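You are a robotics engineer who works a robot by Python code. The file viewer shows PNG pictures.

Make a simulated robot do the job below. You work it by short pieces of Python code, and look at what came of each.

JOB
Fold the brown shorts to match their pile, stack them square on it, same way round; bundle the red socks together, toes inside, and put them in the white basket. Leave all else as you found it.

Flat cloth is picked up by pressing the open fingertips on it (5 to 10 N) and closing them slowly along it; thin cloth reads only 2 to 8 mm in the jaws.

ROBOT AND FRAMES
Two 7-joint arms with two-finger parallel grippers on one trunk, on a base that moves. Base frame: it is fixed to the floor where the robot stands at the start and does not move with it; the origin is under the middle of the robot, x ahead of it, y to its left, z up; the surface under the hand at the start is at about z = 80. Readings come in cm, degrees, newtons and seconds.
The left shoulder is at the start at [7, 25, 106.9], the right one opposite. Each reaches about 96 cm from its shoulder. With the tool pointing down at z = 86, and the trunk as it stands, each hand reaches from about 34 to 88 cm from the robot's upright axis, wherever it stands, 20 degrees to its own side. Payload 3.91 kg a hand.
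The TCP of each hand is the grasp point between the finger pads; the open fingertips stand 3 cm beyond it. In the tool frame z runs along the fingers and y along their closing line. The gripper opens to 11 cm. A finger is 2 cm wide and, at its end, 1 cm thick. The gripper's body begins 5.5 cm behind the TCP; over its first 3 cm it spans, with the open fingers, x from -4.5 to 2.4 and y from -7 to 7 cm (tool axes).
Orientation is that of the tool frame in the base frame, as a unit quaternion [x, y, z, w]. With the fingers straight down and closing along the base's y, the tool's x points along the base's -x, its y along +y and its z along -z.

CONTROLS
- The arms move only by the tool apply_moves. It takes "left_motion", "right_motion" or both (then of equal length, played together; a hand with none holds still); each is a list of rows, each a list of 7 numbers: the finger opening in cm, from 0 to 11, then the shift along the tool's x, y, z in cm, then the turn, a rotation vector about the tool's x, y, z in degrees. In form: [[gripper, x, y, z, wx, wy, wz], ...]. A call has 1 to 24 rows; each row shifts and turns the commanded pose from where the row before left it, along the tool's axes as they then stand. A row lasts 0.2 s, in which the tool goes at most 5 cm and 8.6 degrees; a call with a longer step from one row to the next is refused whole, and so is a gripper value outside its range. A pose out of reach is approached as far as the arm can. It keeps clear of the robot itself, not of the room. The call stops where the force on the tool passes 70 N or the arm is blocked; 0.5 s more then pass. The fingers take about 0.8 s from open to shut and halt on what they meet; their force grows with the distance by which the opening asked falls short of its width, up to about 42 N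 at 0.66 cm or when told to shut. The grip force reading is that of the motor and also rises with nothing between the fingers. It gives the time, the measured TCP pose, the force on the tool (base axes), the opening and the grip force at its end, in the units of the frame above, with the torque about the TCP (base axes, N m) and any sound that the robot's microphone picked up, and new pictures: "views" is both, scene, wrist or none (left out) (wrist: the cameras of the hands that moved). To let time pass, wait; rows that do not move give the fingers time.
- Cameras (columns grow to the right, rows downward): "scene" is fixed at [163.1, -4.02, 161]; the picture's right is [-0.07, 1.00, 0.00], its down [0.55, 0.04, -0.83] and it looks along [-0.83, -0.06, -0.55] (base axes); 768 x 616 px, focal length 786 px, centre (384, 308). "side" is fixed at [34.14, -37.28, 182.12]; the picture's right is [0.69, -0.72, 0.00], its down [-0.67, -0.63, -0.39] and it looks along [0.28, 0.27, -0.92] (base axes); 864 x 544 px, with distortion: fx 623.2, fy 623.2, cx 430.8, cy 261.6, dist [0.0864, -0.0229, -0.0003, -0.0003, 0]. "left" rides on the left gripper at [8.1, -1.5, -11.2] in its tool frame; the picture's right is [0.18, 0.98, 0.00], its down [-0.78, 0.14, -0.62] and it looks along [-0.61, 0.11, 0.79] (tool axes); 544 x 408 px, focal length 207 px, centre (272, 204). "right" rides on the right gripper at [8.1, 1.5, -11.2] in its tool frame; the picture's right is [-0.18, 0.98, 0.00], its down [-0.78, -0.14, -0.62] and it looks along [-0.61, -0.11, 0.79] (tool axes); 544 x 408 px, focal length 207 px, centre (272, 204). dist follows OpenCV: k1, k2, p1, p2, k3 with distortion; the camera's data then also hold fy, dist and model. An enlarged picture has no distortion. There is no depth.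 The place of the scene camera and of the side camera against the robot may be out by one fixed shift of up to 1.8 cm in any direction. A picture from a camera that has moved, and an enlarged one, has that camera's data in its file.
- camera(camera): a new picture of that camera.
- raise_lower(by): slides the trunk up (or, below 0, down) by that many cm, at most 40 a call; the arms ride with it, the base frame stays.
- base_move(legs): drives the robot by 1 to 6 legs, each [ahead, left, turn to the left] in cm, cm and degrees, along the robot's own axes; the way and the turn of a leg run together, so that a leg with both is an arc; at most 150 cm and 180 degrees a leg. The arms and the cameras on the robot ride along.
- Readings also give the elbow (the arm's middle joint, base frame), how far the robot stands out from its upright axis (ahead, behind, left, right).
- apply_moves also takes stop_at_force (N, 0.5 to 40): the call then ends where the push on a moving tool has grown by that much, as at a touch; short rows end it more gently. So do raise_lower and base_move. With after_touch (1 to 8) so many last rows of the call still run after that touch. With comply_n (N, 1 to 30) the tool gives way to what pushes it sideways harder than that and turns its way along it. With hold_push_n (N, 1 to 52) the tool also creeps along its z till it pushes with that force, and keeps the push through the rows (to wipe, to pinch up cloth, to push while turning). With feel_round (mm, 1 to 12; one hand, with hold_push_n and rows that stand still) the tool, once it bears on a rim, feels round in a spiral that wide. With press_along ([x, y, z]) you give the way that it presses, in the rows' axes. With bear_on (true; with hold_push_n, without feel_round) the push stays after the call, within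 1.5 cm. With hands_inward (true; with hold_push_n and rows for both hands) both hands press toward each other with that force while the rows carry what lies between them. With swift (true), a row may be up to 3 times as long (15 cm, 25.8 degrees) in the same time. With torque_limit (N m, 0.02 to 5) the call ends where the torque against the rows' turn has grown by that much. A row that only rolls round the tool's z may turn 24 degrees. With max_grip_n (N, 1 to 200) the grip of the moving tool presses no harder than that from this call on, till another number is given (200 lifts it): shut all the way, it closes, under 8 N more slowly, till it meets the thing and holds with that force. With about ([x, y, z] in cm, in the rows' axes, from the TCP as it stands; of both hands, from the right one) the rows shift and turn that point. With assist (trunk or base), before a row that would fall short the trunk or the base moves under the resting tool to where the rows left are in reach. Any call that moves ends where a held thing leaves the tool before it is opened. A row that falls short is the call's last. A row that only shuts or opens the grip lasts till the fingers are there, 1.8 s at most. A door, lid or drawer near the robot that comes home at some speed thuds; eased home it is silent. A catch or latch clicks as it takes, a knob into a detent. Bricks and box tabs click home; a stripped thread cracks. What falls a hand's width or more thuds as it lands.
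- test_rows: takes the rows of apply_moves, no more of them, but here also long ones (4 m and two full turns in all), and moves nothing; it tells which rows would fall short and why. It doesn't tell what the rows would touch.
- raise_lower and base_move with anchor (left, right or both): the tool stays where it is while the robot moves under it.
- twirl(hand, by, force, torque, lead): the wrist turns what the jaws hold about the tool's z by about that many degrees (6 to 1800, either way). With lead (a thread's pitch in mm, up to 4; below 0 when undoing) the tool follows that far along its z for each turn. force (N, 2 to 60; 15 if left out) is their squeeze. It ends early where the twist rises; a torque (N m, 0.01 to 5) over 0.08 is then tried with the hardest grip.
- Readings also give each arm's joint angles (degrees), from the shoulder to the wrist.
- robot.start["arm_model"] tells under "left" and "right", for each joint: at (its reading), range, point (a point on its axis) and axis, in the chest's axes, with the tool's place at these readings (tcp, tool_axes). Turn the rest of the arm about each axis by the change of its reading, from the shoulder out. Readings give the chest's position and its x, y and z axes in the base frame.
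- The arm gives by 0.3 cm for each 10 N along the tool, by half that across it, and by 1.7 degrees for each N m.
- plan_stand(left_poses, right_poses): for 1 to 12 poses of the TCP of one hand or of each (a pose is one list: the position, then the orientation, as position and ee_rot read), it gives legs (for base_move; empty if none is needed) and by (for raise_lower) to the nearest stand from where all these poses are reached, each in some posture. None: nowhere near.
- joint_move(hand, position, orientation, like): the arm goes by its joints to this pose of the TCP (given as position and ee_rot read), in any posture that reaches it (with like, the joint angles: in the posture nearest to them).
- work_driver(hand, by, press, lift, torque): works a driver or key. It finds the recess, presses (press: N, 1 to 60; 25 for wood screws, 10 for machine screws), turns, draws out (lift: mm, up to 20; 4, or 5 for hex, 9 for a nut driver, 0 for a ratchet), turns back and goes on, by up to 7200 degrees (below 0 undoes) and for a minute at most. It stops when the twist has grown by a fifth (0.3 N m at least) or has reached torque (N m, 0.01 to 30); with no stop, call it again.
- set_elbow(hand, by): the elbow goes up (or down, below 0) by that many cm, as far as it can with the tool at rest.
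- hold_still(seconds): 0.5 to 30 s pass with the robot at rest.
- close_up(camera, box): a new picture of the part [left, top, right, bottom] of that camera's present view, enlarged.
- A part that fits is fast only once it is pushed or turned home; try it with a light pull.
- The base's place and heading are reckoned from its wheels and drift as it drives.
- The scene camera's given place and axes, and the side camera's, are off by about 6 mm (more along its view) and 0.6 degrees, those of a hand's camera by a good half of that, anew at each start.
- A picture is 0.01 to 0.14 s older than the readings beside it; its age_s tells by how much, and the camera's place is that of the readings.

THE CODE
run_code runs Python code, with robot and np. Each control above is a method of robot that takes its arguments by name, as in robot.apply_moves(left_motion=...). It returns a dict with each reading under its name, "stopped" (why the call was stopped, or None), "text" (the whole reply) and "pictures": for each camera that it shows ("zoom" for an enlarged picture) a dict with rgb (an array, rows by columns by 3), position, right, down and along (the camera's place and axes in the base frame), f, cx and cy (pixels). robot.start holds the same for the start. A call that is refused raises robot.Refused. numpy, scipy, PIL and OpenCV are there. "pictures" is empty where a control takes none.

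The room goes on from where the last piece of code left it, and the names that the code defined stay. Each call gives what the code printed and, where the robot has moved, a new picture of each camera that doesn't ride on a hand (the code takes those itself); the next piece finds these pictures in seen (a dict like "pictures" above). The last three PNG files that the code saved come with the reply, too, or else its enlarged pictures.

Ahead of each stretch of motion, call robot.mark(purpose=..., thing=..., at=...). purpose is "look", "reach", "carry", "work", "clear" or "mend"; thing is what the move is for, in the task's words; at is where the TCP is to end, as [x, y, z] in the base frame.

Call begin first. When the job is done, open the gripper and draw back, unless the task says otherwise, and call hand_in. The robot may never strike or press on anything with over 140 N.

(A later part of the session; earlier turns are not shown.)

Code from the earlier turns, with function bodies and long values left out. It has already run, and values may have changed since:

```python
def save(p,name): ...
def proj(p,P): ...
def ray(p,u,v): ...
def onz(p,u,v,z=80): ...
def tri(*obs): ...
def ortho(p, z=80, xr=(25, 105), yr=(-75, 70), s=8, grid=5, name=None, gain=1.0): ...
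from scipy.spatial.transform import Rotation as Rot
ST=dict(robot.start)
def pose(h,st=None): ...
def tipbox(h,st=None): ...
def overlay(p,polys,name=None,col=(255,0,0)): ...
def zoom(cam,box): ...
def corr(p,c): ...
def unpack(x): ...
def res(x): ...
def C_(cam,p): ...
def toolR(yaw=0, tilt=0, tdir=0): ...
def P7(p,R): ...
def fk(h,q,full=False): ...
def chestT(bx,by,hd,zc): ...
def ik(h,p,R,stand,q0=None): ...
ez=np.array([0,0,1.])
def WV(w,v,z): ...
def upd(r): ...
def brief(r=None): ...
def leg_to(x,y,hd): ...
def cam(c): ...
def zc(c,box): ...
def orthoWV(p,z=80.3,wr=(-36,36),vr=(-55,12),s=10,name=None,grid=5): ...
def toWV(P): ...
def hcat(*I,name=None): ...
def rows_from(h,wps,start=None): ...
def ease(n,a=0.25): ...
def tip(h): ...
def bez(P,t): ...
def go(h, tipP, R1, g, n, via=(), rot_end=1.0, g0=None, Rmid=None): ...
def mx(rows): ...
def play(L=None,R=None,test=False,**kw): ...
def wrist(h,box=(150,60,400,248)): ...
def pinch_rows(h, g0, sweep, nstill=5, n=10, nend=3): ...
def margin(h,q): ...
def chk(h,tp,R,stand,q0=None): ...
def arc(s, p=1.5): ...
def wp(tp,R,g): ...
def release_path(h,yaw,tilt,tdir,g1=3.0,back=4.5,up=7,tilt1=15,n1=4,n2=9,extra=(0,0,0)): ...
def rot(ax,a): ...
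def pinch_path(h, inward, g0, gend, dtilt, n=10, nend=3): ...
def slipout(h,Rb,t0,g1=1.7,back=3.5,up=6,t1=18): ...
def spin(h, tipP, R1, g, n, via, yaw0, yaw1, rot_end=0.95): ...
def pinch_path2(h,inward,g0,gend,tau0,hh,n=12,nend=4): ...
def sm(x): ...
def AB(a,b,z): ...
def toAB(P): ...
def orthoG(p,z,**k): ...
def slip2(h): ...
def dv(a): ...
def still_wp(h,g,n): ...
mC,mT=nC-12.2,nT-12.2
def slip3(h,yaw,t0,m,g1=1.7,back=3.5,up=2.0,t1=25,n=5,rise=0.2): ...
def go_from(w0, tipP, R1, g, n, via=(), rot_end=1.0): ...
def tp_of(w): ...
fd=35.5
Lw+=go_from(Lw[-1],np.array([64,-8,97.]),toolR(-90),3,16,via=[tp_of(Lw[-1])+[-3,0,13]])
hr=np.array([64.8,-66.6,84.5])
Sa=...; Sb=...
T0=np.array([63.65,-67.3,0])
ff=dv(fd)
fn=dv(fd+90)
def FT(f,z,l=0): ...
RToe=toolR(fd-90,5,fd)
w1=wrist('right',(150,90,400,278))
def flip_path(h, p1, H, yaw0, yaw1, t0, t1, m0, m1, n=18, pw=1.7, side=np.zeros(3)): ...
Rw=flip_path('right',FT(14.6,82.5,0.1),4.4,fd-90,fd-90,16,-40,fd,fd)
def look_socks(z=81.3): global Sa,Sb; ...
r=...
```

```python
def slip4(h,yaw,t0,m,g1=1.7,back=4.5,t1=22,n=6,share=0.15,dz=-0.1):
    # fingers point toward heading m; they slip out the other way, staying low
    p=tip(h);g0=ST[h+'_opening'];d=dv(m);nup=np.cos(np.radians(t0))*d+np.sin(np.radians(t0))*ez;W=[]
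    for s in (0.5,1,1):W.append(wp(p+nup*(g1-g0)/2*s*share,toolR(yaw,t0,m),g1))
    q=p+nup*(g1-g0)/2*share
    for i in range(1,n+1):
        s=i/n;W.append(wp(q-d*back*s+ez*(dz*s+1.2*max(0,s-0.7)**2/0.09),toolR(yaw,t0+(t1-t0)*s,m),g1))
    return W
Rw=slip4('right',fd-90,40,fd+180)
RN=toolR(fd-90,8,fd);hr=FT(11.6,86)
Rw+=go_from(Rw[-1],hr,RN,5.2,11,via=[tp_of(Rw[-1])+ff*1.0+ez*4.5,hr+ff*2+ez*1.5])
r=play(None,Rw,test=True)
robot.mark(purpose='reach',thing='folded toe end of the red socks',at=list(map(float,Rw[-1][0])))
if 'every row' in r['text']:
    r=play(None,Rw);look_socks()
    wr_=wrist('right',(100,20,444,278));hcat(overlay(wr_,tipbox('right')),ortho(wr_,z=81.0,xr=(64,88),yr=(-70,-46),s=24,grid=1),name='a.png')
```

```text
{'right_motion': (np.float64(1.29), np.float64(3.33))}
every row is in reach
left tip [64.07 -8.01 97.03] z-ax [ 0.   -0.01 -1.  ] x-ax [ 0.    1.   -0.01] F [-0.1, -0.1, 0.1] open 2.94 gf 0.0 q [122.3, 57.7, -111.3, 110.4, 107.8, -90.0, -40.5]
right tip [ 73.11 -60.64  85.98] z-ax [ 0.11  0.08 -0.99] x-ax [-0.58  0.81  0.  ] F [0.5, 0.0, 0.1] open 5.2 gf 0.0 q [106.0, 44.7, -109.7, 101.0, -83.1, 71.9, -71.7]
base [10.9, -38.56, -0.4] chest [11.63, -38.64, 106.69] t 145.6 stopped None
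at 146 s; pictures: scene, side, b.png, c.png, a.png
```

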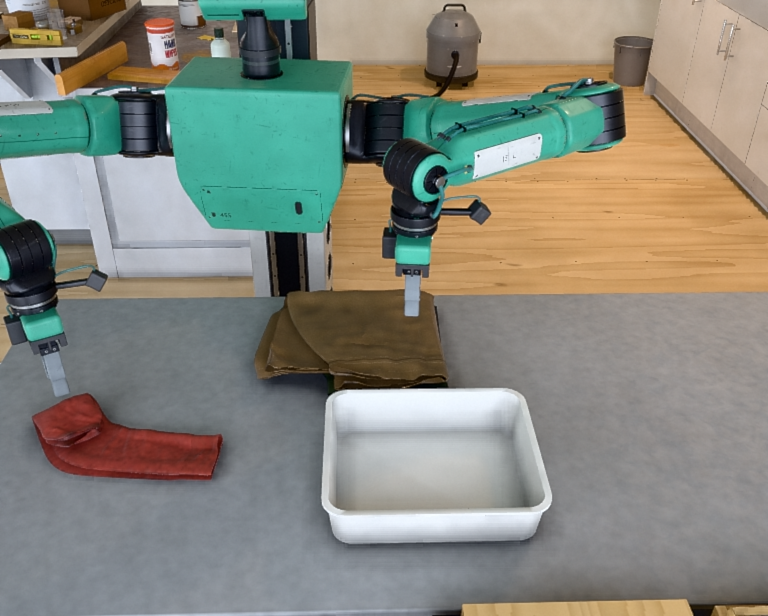

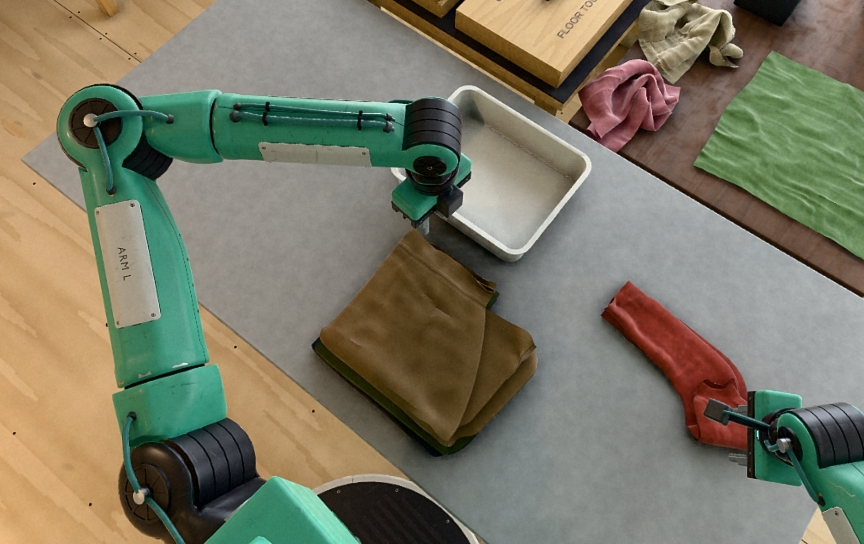

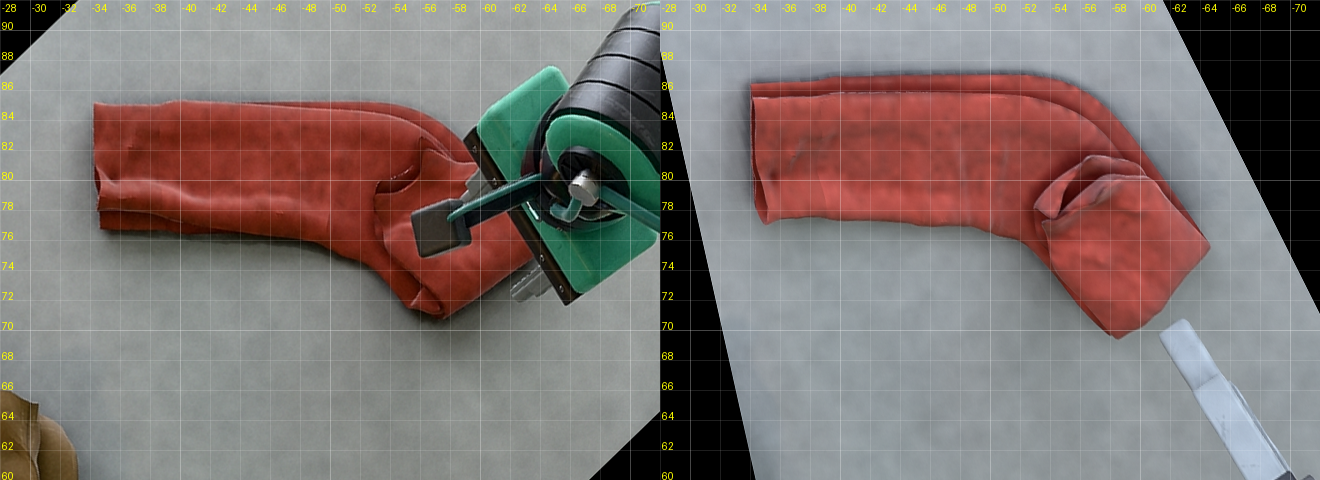

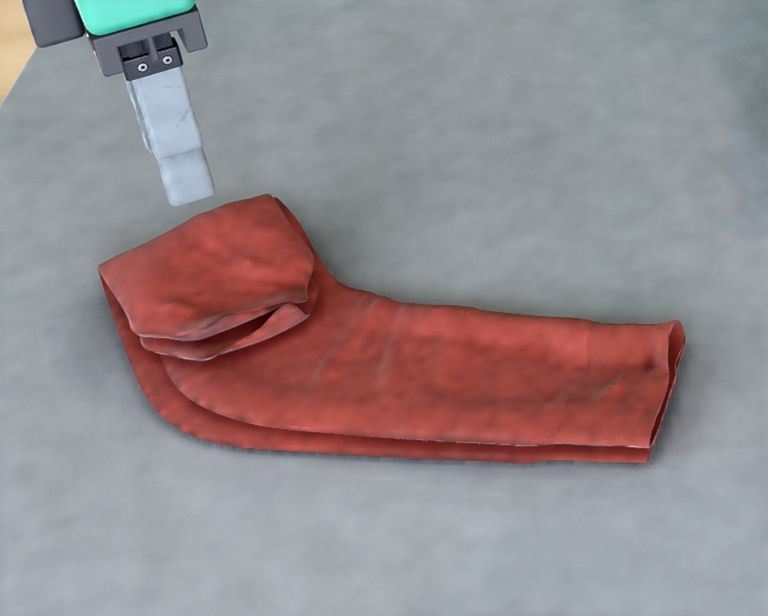

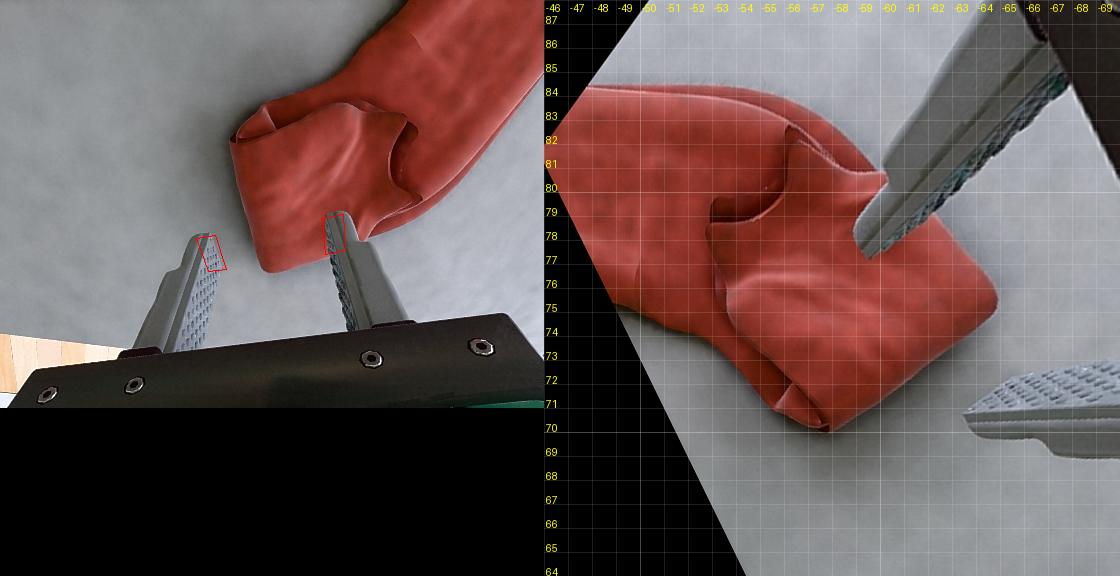

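```python
RN=toolR(fd-90,7,fd)
robot.mark(purpose='reach',thing='folded toe end of the red socks',at=list(map(float,FT(14.3,83.5))))
r=play(None,go('right',FT(12.35,81.2,-0.1),RN,5.2,6))
r=upd(robot.apply_moves(right_motion=[[5.2,0,0,0,0,0,0]]*5,hold_push_n=7,bear_on=True));brief()
print('moment',np.array(ST['right_moment'])@np.cross(-ez,ff),ST['right_moment'])
w1=wrist('right',(150,90,400,278))
Rw=pinch_path2('right',ff,5.2,1.1,7,0.75,n=12)
r=play(None,Rw,hold_push_n=7)
hcat(overlay(w1,[]),overlay(wrist('right',(150,90,400,278)),[]),name='a.png');save(zoom('scene',[10,370,150,482]),'b.png')
print((tip('right')-T0)@ff)
```

```text
left tip [64.08 -7.99 97.02] z-ax [ 0.   -0.01 -1.  ] x-ax [ 0.    1.   -0.01] F [-0.1, 0.1, 0.2] open 2.94 gf 0.0 q [122.3, 57.7, -111.3, 110.4, 107.8, -90.0, -40.5]
right tip [ 73.78 -60.14  81.2 ] z-ax [ 0.1   0.07 -0.99] x-ax [-0.58  0.82 -0.  ] F [0.5, 0.0, 0.5] open 5.2 gf 0.1 q [101.4, 42.6, -110.9, 98.7, -85.9, 69.2, -71.1]
base [10.9, -38.56, -0.4] chest [11.65, -38.62, 106.69] t 147.9 stopped None
left tip [64.05 -8.   97.04] z-ax [ 0.   -0.01 -1.  ] x-ax [ 0.    1.   -0.01] F [-0.1, 0.0, 0.2] open 2.94 gf 0.1 q [122.3, 57.7, -111.3, 110.4, 107.8, -90.0, -40.5]
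right tip [ 73.82 -60.11  80.3 ] z-ax [ 0.1   0.07 -0.99] x-ax [-0.58  0.82  0.  ] F [0.0, -1.1, 4.3] open 5.2 gf 0.0 q [100.5, 42.4, -111.1, 98.5, -86.7, 68.3, -70.9]
base [10.9, -38.56, -0.4] chest [11.6, -38.63, 106.7] t 149.4 stopped None
moment 0.08135498281758176 [0.07, -0.05, -0.01]
left tip [64.04 -8.01 97.05] z-ax [ 0.   -0.01 -1.  ] x-ax [ 0.    1.   -0.01] F [-0.1, -0.1, 0.2] open 2.94 gf 0.0 q [122.3, 57.7, -111.3, 110.3, 107.8, -90.0, -40.5]
right tip [ 75.55 -58.9   80.38] z-ax [ 0.29  0.21 -0.93] x-ax [-0.58  0.82 -0.  ] F [-0.2, -0.8, 7.4] open 0.78 gf 26.4 q [98.2, 46.9, -109.4, 103.3, -96.0, 56.0, -67.0]
base [10.9, -38.56, -0.4] chest [11.57, -38.62, 106.69] t 152.7 stopped None
14.565628429913204
at 153 s; pictures: scene, side, a.png, b.png
```

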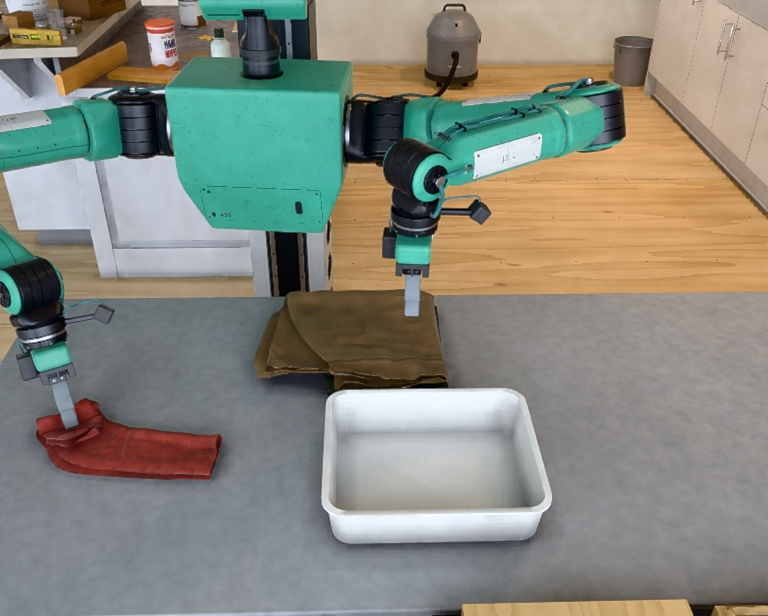

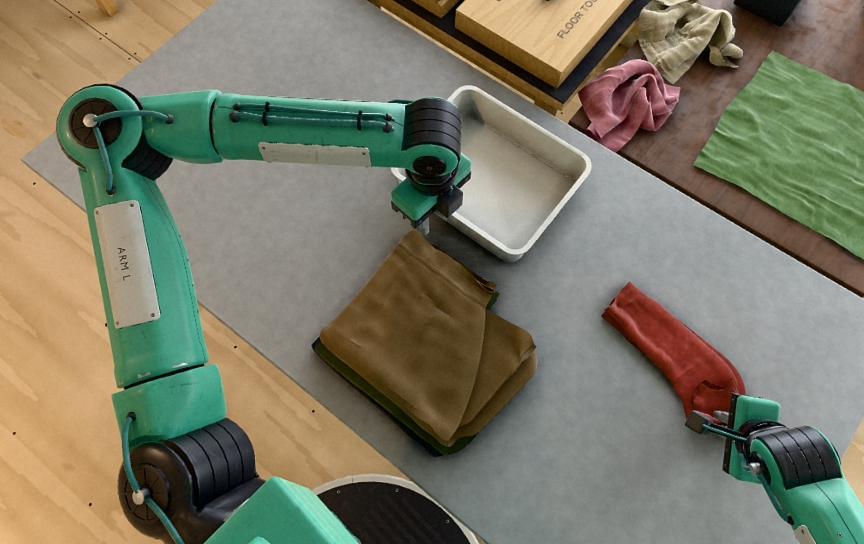

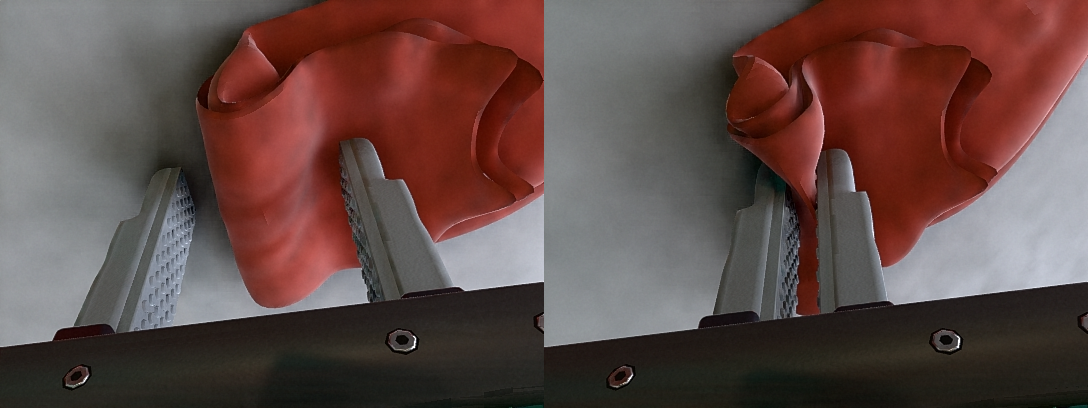

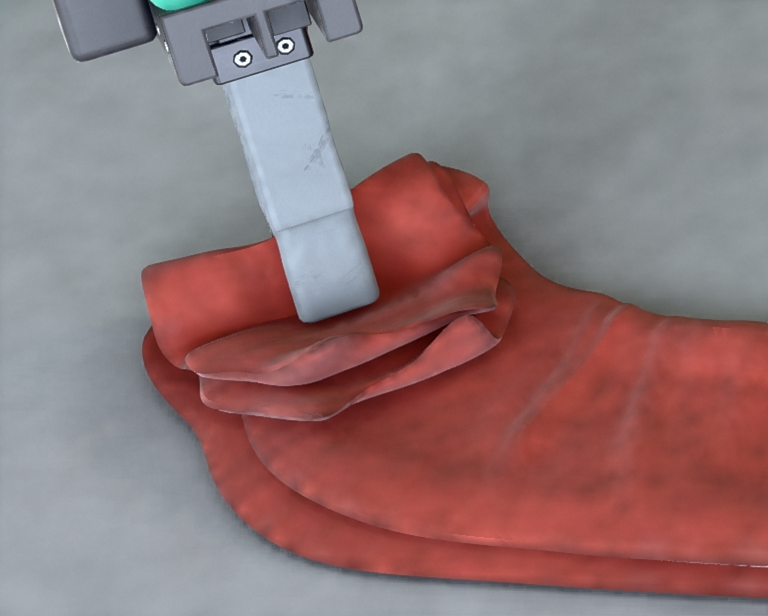

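```python
Rw=flip_path('right',np.array([80.7,-48.9,83.2]),4.6,fd-90,1,21,-40,fd,91,n=20,pw=1.6)
r=play(None,Rw,test=True)
robot.mark(purpose='work',thing='roll the red socks from the toes',at=list(map(float,Rw[-1][0])))
if 'every row' in r['text']:
    r=play(None,Rw);look_socks(81.8)
```

```text
{'right_motion': (np.float64(1.26), np.float64(4.82))}
every row is in reach
left tip [64.08 -7.95 97.04] z-ax [ 0.   -0.01 -1.  ] x-ax [ 0.    1.   -0.01] F [-0.1, 0.1, 0.2] open 2.94 gf 0.1 q [122.4, 57.7, -111.2, 110.5, 107.8, -90.0, -40.4]
right tip [ 80.73 -48.8   82.94] z-ax [ 0.01 -0.64 -0.77] x-ax [-1.   -0.02  0.  ] F [0.8, -2.1, -0.4] open 0.73 gf 23.6 q [99.4, -0.4, -120.1, 60.2, -89.2, 101.9, -125.9]
base [10.9, -38.56, -0.4] chest [11.67, -38.5, 106.67] t 157.0 stopped None
at 157 s; pictures: scene, side, a.png, b.png, c.png
```

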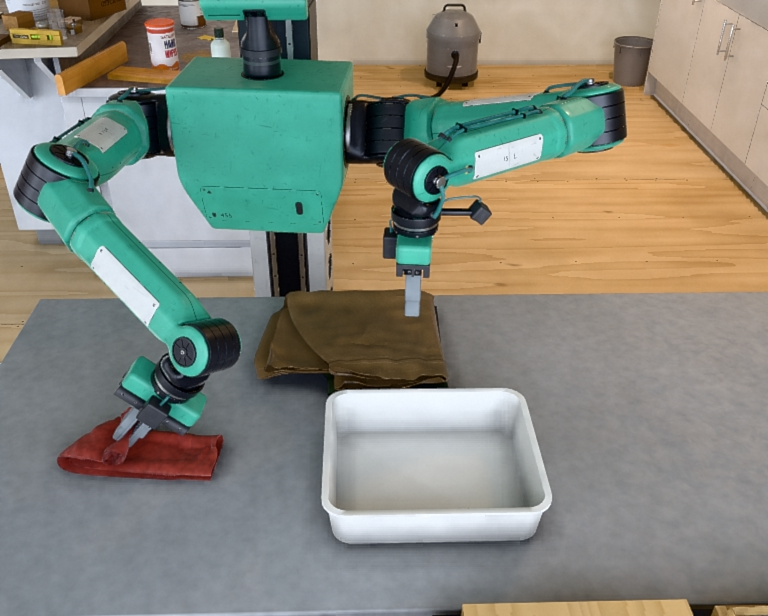

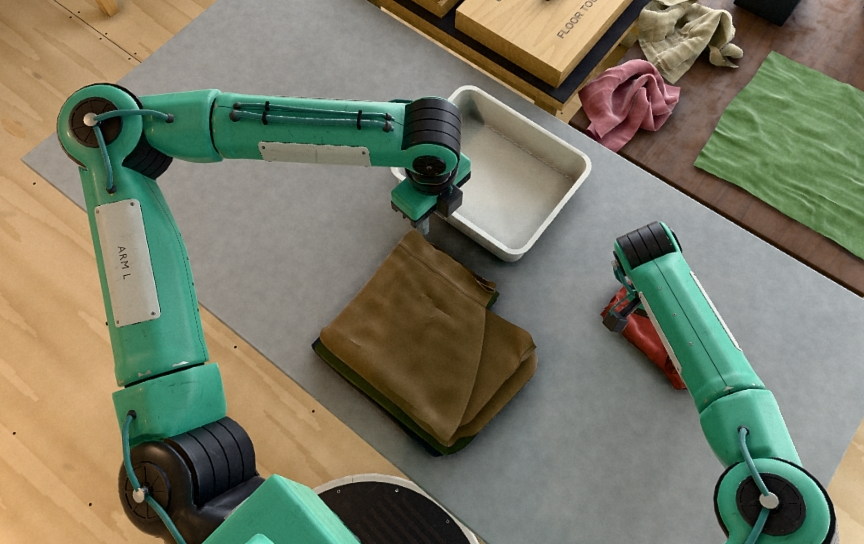

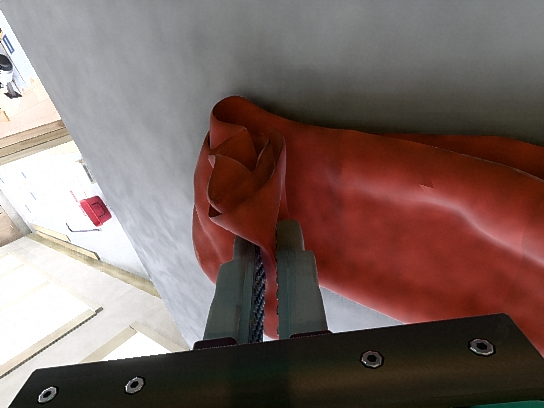

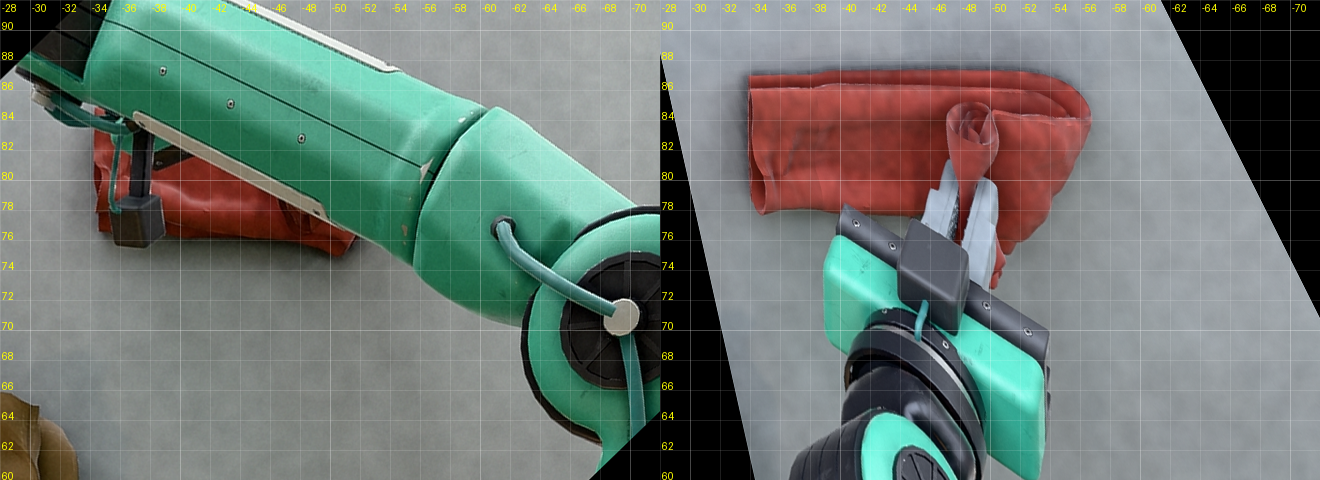

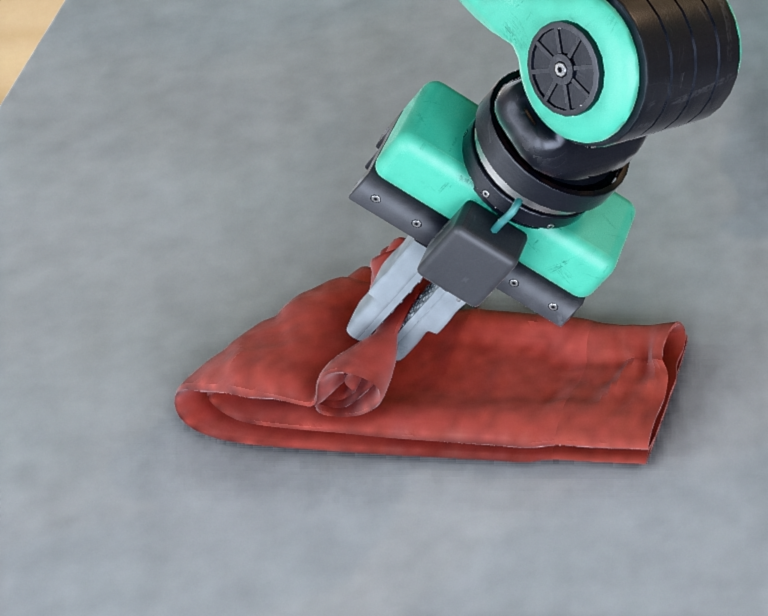

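```python
Rw=slip4('right',1,40,271,g1=1.9,back=5,dz=-0.2)
md=62
RN=toolR(md-90,9,md);hr=np.array([80.3,-52.8,87.0])
Rw+=go_from(Rw[-1],hr,RN,5.5,11,via=[tp_of(Rw[-1])+[0,1.0,5],hr+dv(md)*2+ez*1.5])
r=play(None,Rw,test=True)
robot.mark(purpose='reach',thing='heel fold of the red socks',at=list(map(float,Rw[-1][0])))
if 'every row' in r['text']:
    r=play(None,Rw);look_socks(81.8)
    wr_=wrist('right',(120,20,464,278));hcat(overlay(wr_,tipbox('right')),ortho(wr_,z=81.3,xr=(70,92),yr=(-60,-32),s=22,grid=1),name='a.png')
```

```text
{'right_motion': (np.float64(1.48), np.float64(4.68))}
every row is in reach
left tip [64.08 -7.97 97.04] z-ax [ 0.   -0.01 -1.  ] x-ax [ 0.    1.   -0.01] F [-0.2, 0.1, 0.0] open 2.94 gf 0.1 q [122.3, 57.7, -111.3, 110.4, 107.7, -90.0, -40.5]
right tip [ 80.33 -52.85  87.02] z-ax [ 0.07  0.14 -0.99] x-ax [-0.88  0.47 -0.  ] F [0.4, 0.0, 0.6] open 5.54 gf 0.0 q [100.4, 30.9, -103.0, 82.2, -78.2, 74.9, -102.9]
base [10.9, -38.56, -0.4] chest [11.66, -38.57, 106.71] t 161.5 stopped None
at 161 s; pictures: scene, side, b.png, c.png, a.png
```

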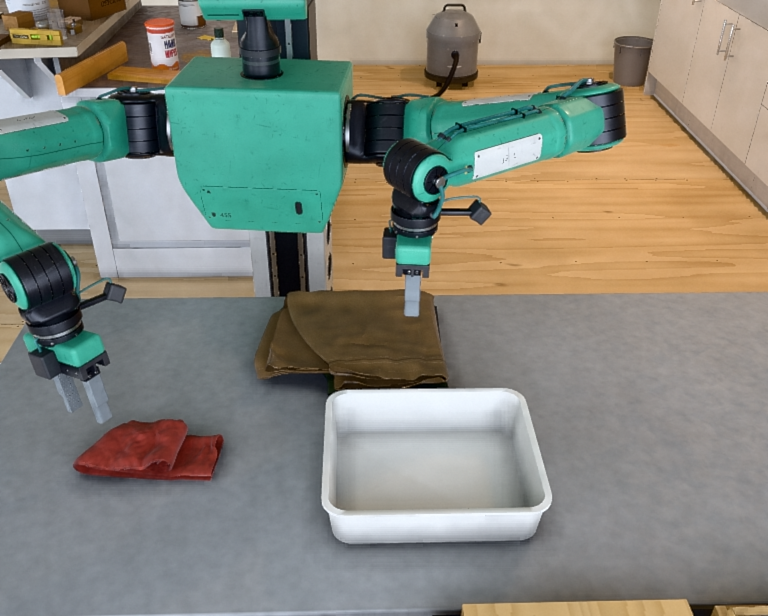

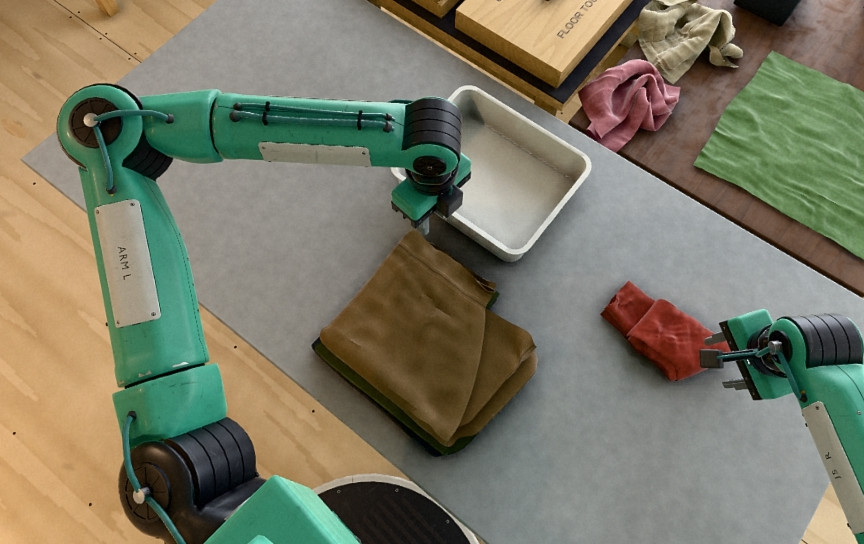

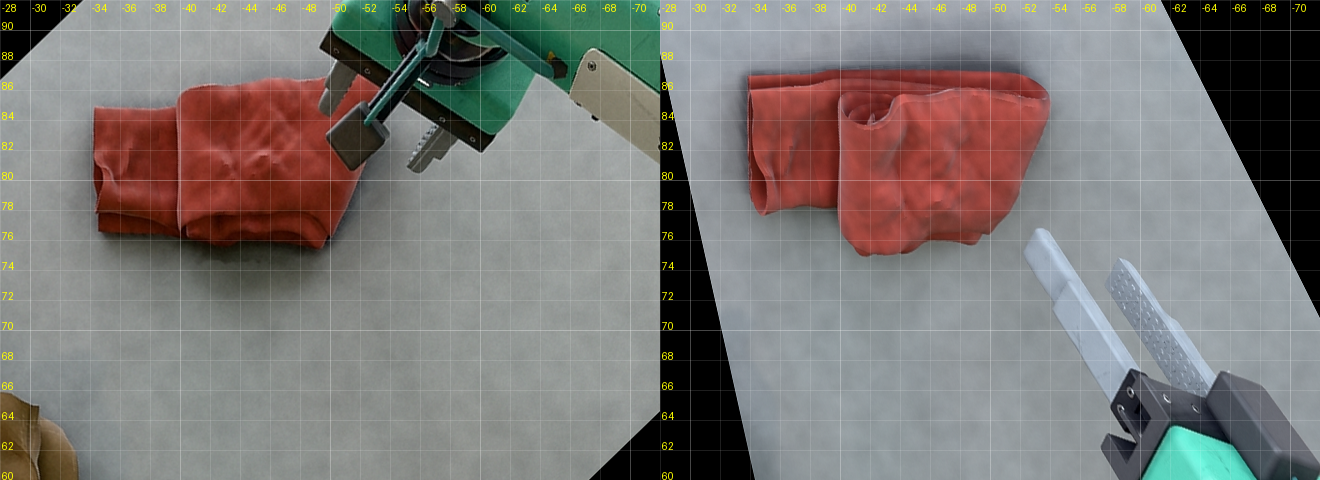

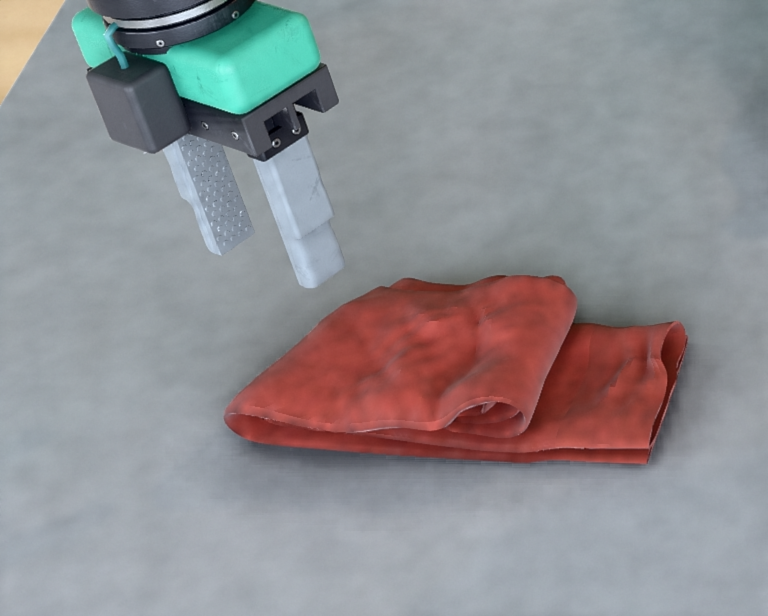

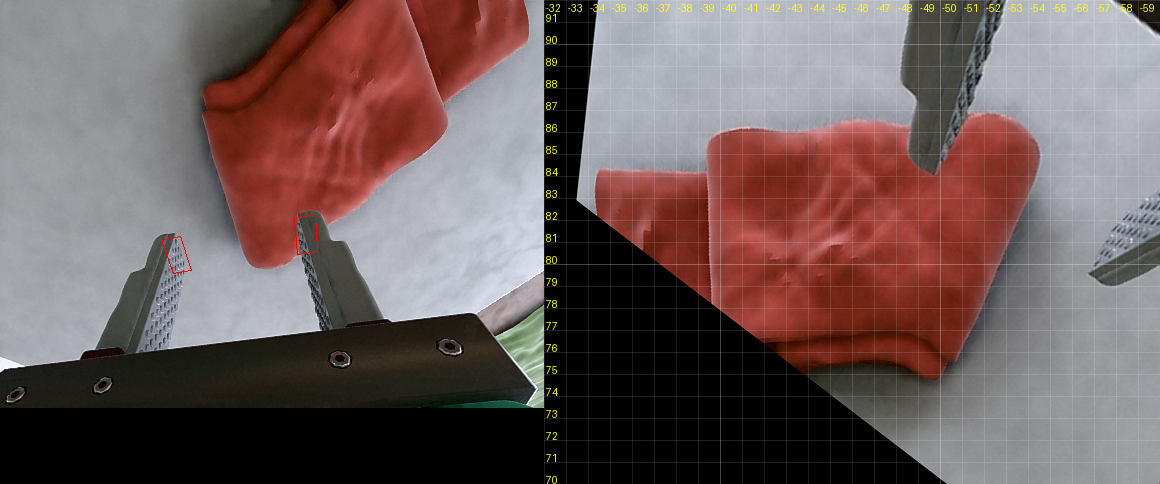

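```python
RN=toolR(1,10,271);g=np.array([80.6,-41.5,81.55])
Rw=go('right',g,RN,5.0,13,via=[np.array([80.5,-44,88]),g+[0,0,6]],rot_end=0.8)
r=play(None,Rw,test=True)
robot.mark(purpose='mend',thing='roll of the red socks, drawn too far',at=list(map(float,Rw[-1][0])))
if 'every row' in r['text']:
    r=play(None,Rw,stop_at_force=None) if False else play(None,Rw)
    save(wrist('right',(150,70,420,273)),'a.png');save(zoom('scene',[60,380,240,524]),'b.png')
```

```text
{'right_motion': (np.float64(1.55), np.float64(4.03))}
every row is in reach
left tip [64.08 -7.94 97.03] z-ax [ 0.   -0.01 -1.  ] x-ax [ 0.    1.   -0.01] F [0.0, 0.0, 0.0] open 2.94 gf 0.1 q [122.3, 57.7, -111.3, 110.5, 107.7, -90.0, -40.4]
right tip [ 80.59 -41.44  81.53] z-ax [-0.   -0.17 -0.99] x-ax [-1.   -0.01  0.  ] F [0.6, -0.9, 0.3] open 4.94 gf 0.1 q [97.0, 6.5, -108.2, 64.4, -81.6, 85.5, -124.6]
base [10.9, -38.56, -0.4] chest [11.69, -38.52, 106.71] t 164.3 stopped None
at 165 s; pictures: scene, side, a.png, b.png
```

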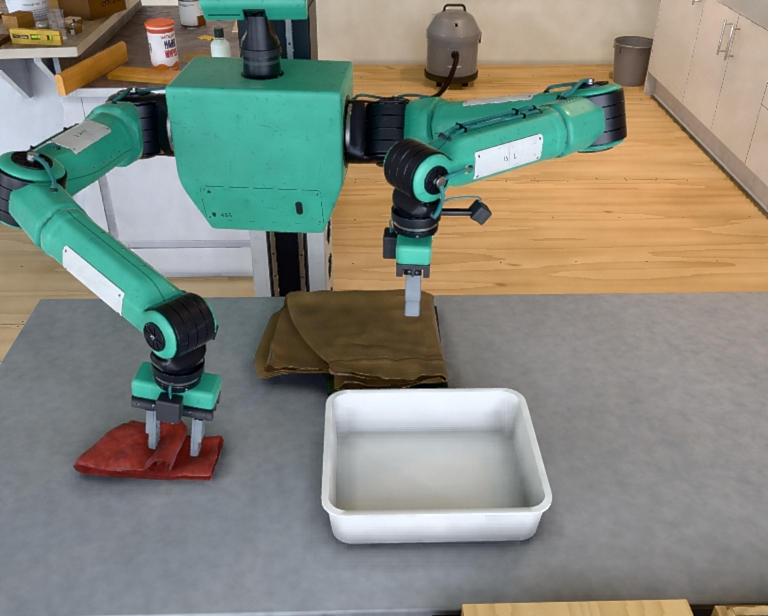

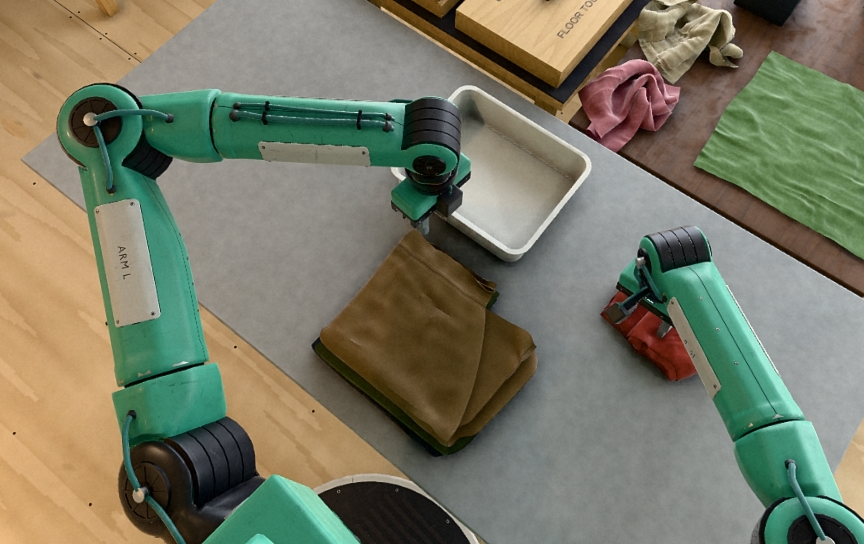

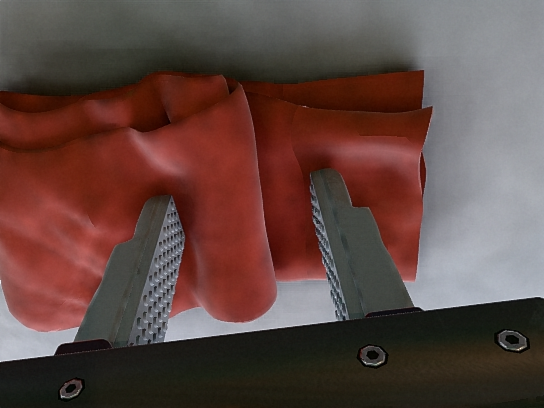

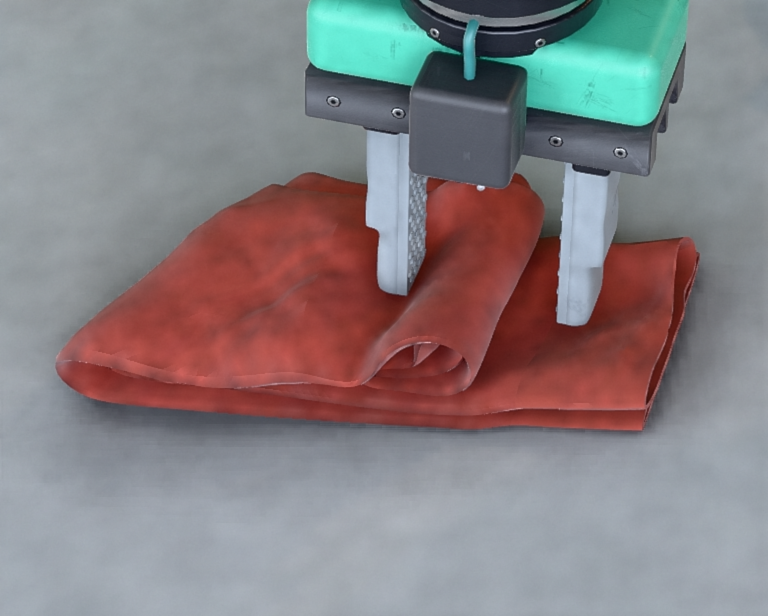

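```python
Rw=pinch_path2('right',dv(271),4.94,1.2,10,0.95,n=10)
Rw=[(p-ez*0.2*min(1,(i+1)/6),R,g) for i,(p,R,g) in enumerate(Rw)]
r=play(None,Rw)
save(wrist('right',(150,70,420,273)),'a.png');save(zoom('scene',[60,380,240,524]),'b.png')
```

```text
left tip [64.08 -7.94 97.03] z-ax [ 0.   -0.01 -1.  ] x-ax [ 0.    1.   -0.01] F [0.0, -0.1, 0.0] open 2.94 gf 0.0 q [122.3, 57.7, -111.3, 110.5, 107.8, -90.0, -40.4]
right tip [ 80.57 -43.38  81.48] z-ax [ 0.01 -0.44 -0.9 ] x-ax [-1.   -0.01 -0.  ] F [0.8, -1.3, 0.3] open 0.7 gf 14.6 q [97.9, -0.3, -114.7, 59.4, -85.2, 94.8, -124.0]
base [10.9, -38.56, -0.4] chest [11.68, -38.49, 106.71] t 174.3 stopped None
at 174 s; pictures: scene, side, a.png, b.png
```

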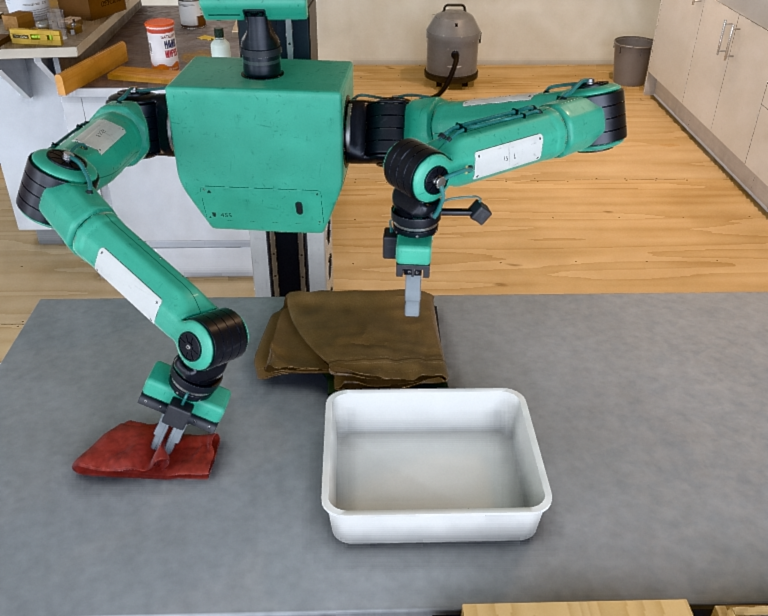

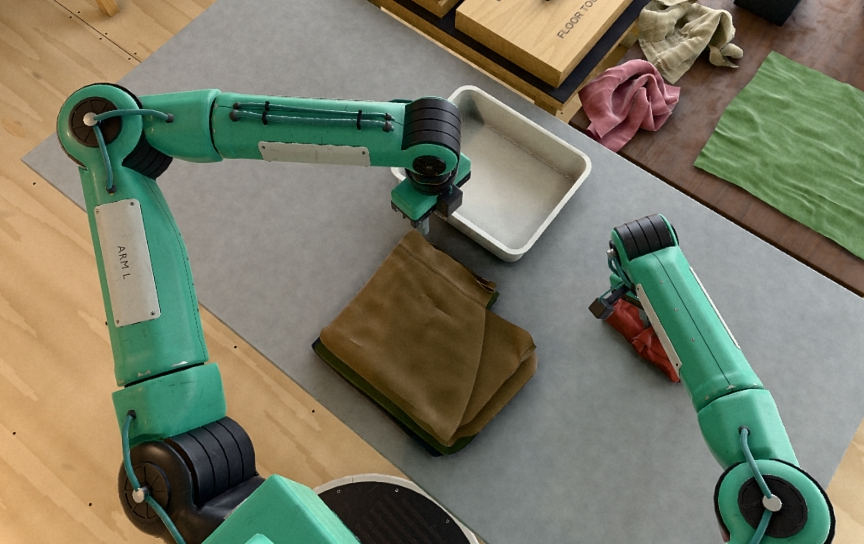

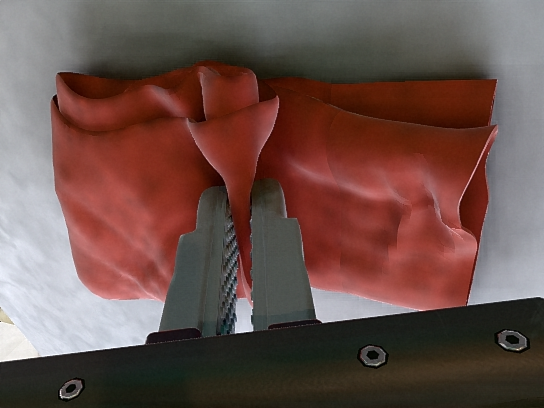

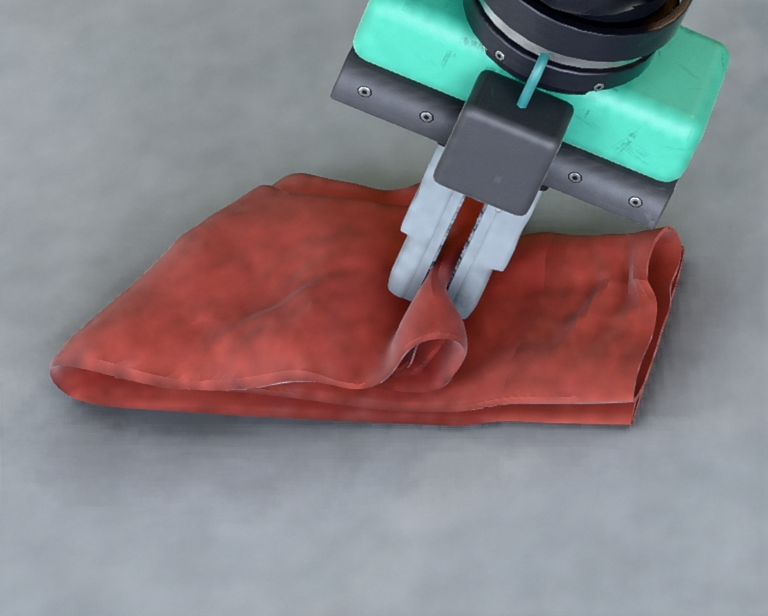

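```python
p0=tip('right');p1=np.array([80.5,-49.6,82.7])
Rw=go('right',p1,toolR(1,38,271),0,18,via=[np.array([80.5,-45,86.3]),np.array([80.4,-55,88.8]),np.array([80.4,-54.5,85])],g0=0)
print(np.array([tp_of(w) for w in Rw]))
r=play(None,Rw,test=True)
robot.mark(purpose='mend',thing='roll of the red socks, drawn too far',at=list(map(float,Rw[-1][0])))
if 'every row' in r['text']:
    r=play(None,Rw);look_socks(81.8);save(zoom('scene',[40,380,240,540]),'c.png')
```

```text
[[ 80.57 -43.48  81.75]
 [ 80.56 -43.71  82.21]
 [ 80.55 -44.12  82.85]
 [ 80.54 -44.78  83.59]
 [ 80.52 -45.6   84.3 ]
 [ 80.51 -46.49  84.9 ]
 [ 80.49 -47.44  85.42]
 [ 80.48 -48.43  85.84]
 [ 80.46 -49.45  86.16]
 [ 80.45 -50.51  86.36]
 [ 80.44 -51.59  86.36]
 [ 80.43 -52.53  85.9 ]
 [ 80.44 -52.45  84.88]
 [ 80.46 -51.75  84.07]
 [ 80.47 -50.96  83.46]
 [ 80.49 -50.31  83.07]
 [ 80.49 -49.85  82.82]
 [ 80.5  -49.6   82.7 ]]
{'right_motion': (np.float64(1.11), np.float64(0.79))}
every row is in reach
left tip [64.09 -7.93 97.03] z-ax [ 0.   -0.01 -1.  ] x-ax [ 0.    1.   -0.01] F [0.1, 0.0, 0.0] open 2.94 gf 0.1 q [122.3, 57.7, -111.3, 110.5, 107.8, -90.0, -40.4]
right tip [ 80.6  -49.55  82.63] z-ax [ 0.01 -0.62 -0.79] x-ax [-1.   -0.02  0.01] F [1.0, -2.4, -0.3] open 0.7 gf 14.3 q [99.6, 1.6, -119.5, 62.3, -89.0, 100.5, -125.5]
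base [10.9, -38.56, -0.4] chest [11.69, -38.5, 106.71] t 178.4 stopped None
at 178 s; pictures: scene, side, a.png, b.png, c.png
```

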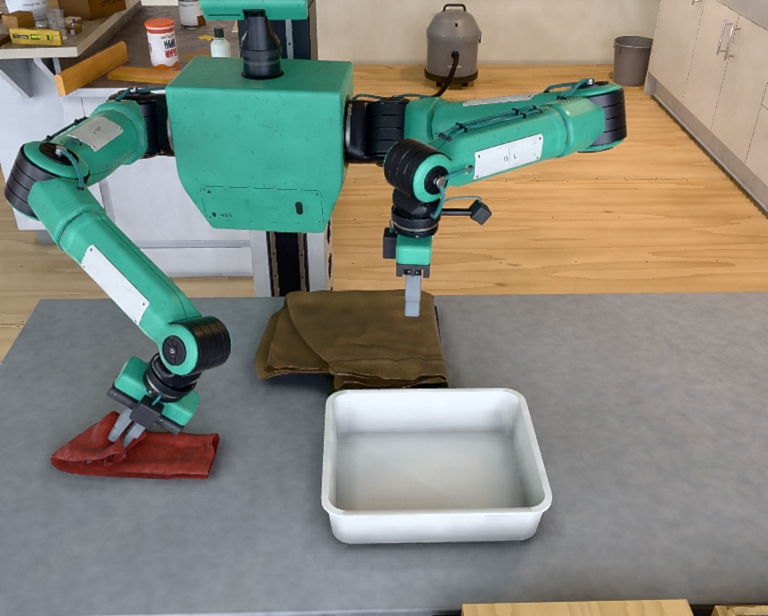

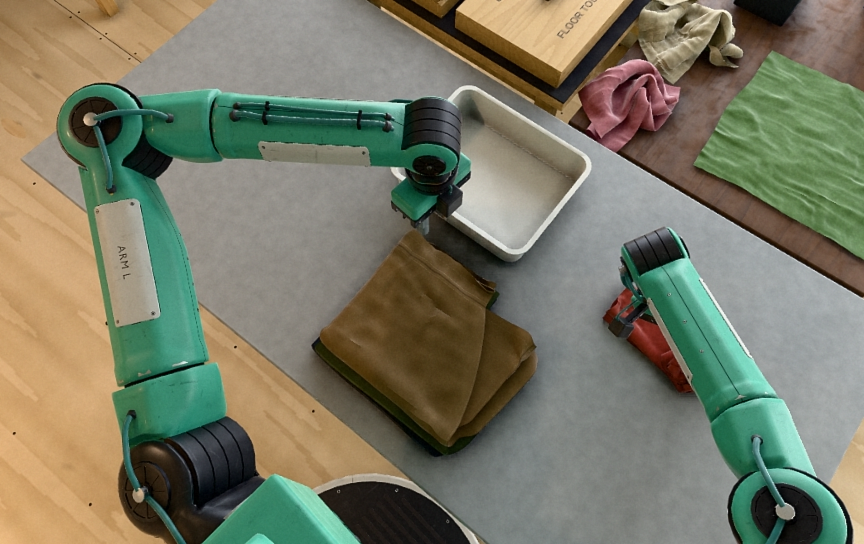

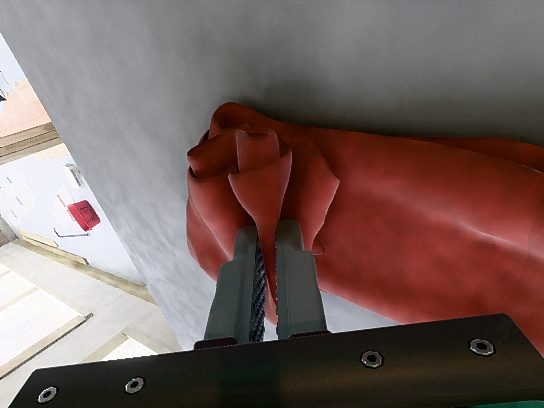

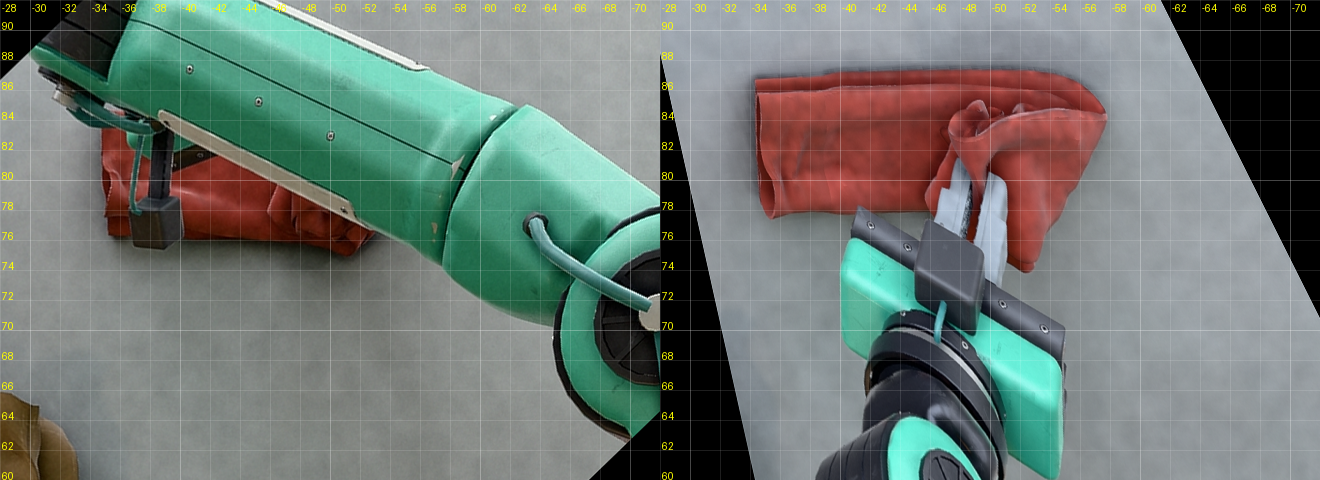

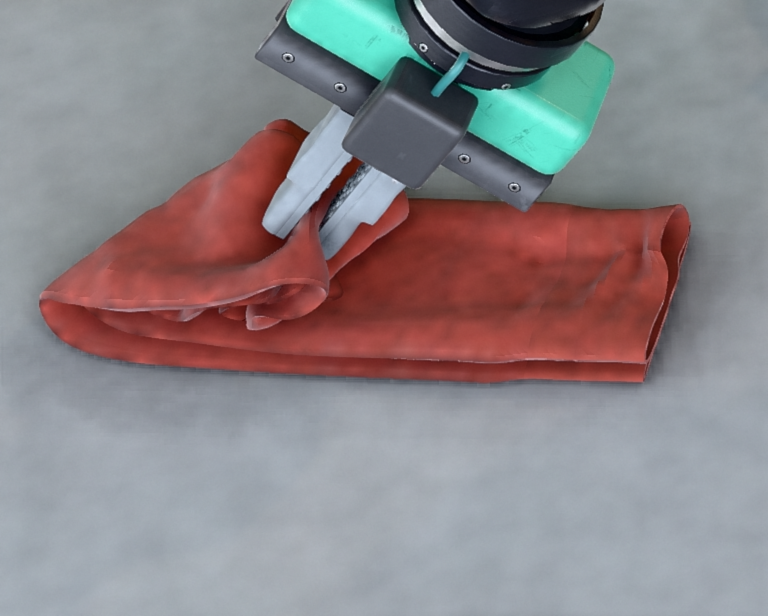

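```python
save(zoom('right',[200,70,350,205]),'a.png');save(zoom('scene',[70,400,170,480]),'b.png');save(zoom('side',[610,320,730,410]),'c.png')
```

```text
at 178 s; pictures: a.png, b.png, c.png
```

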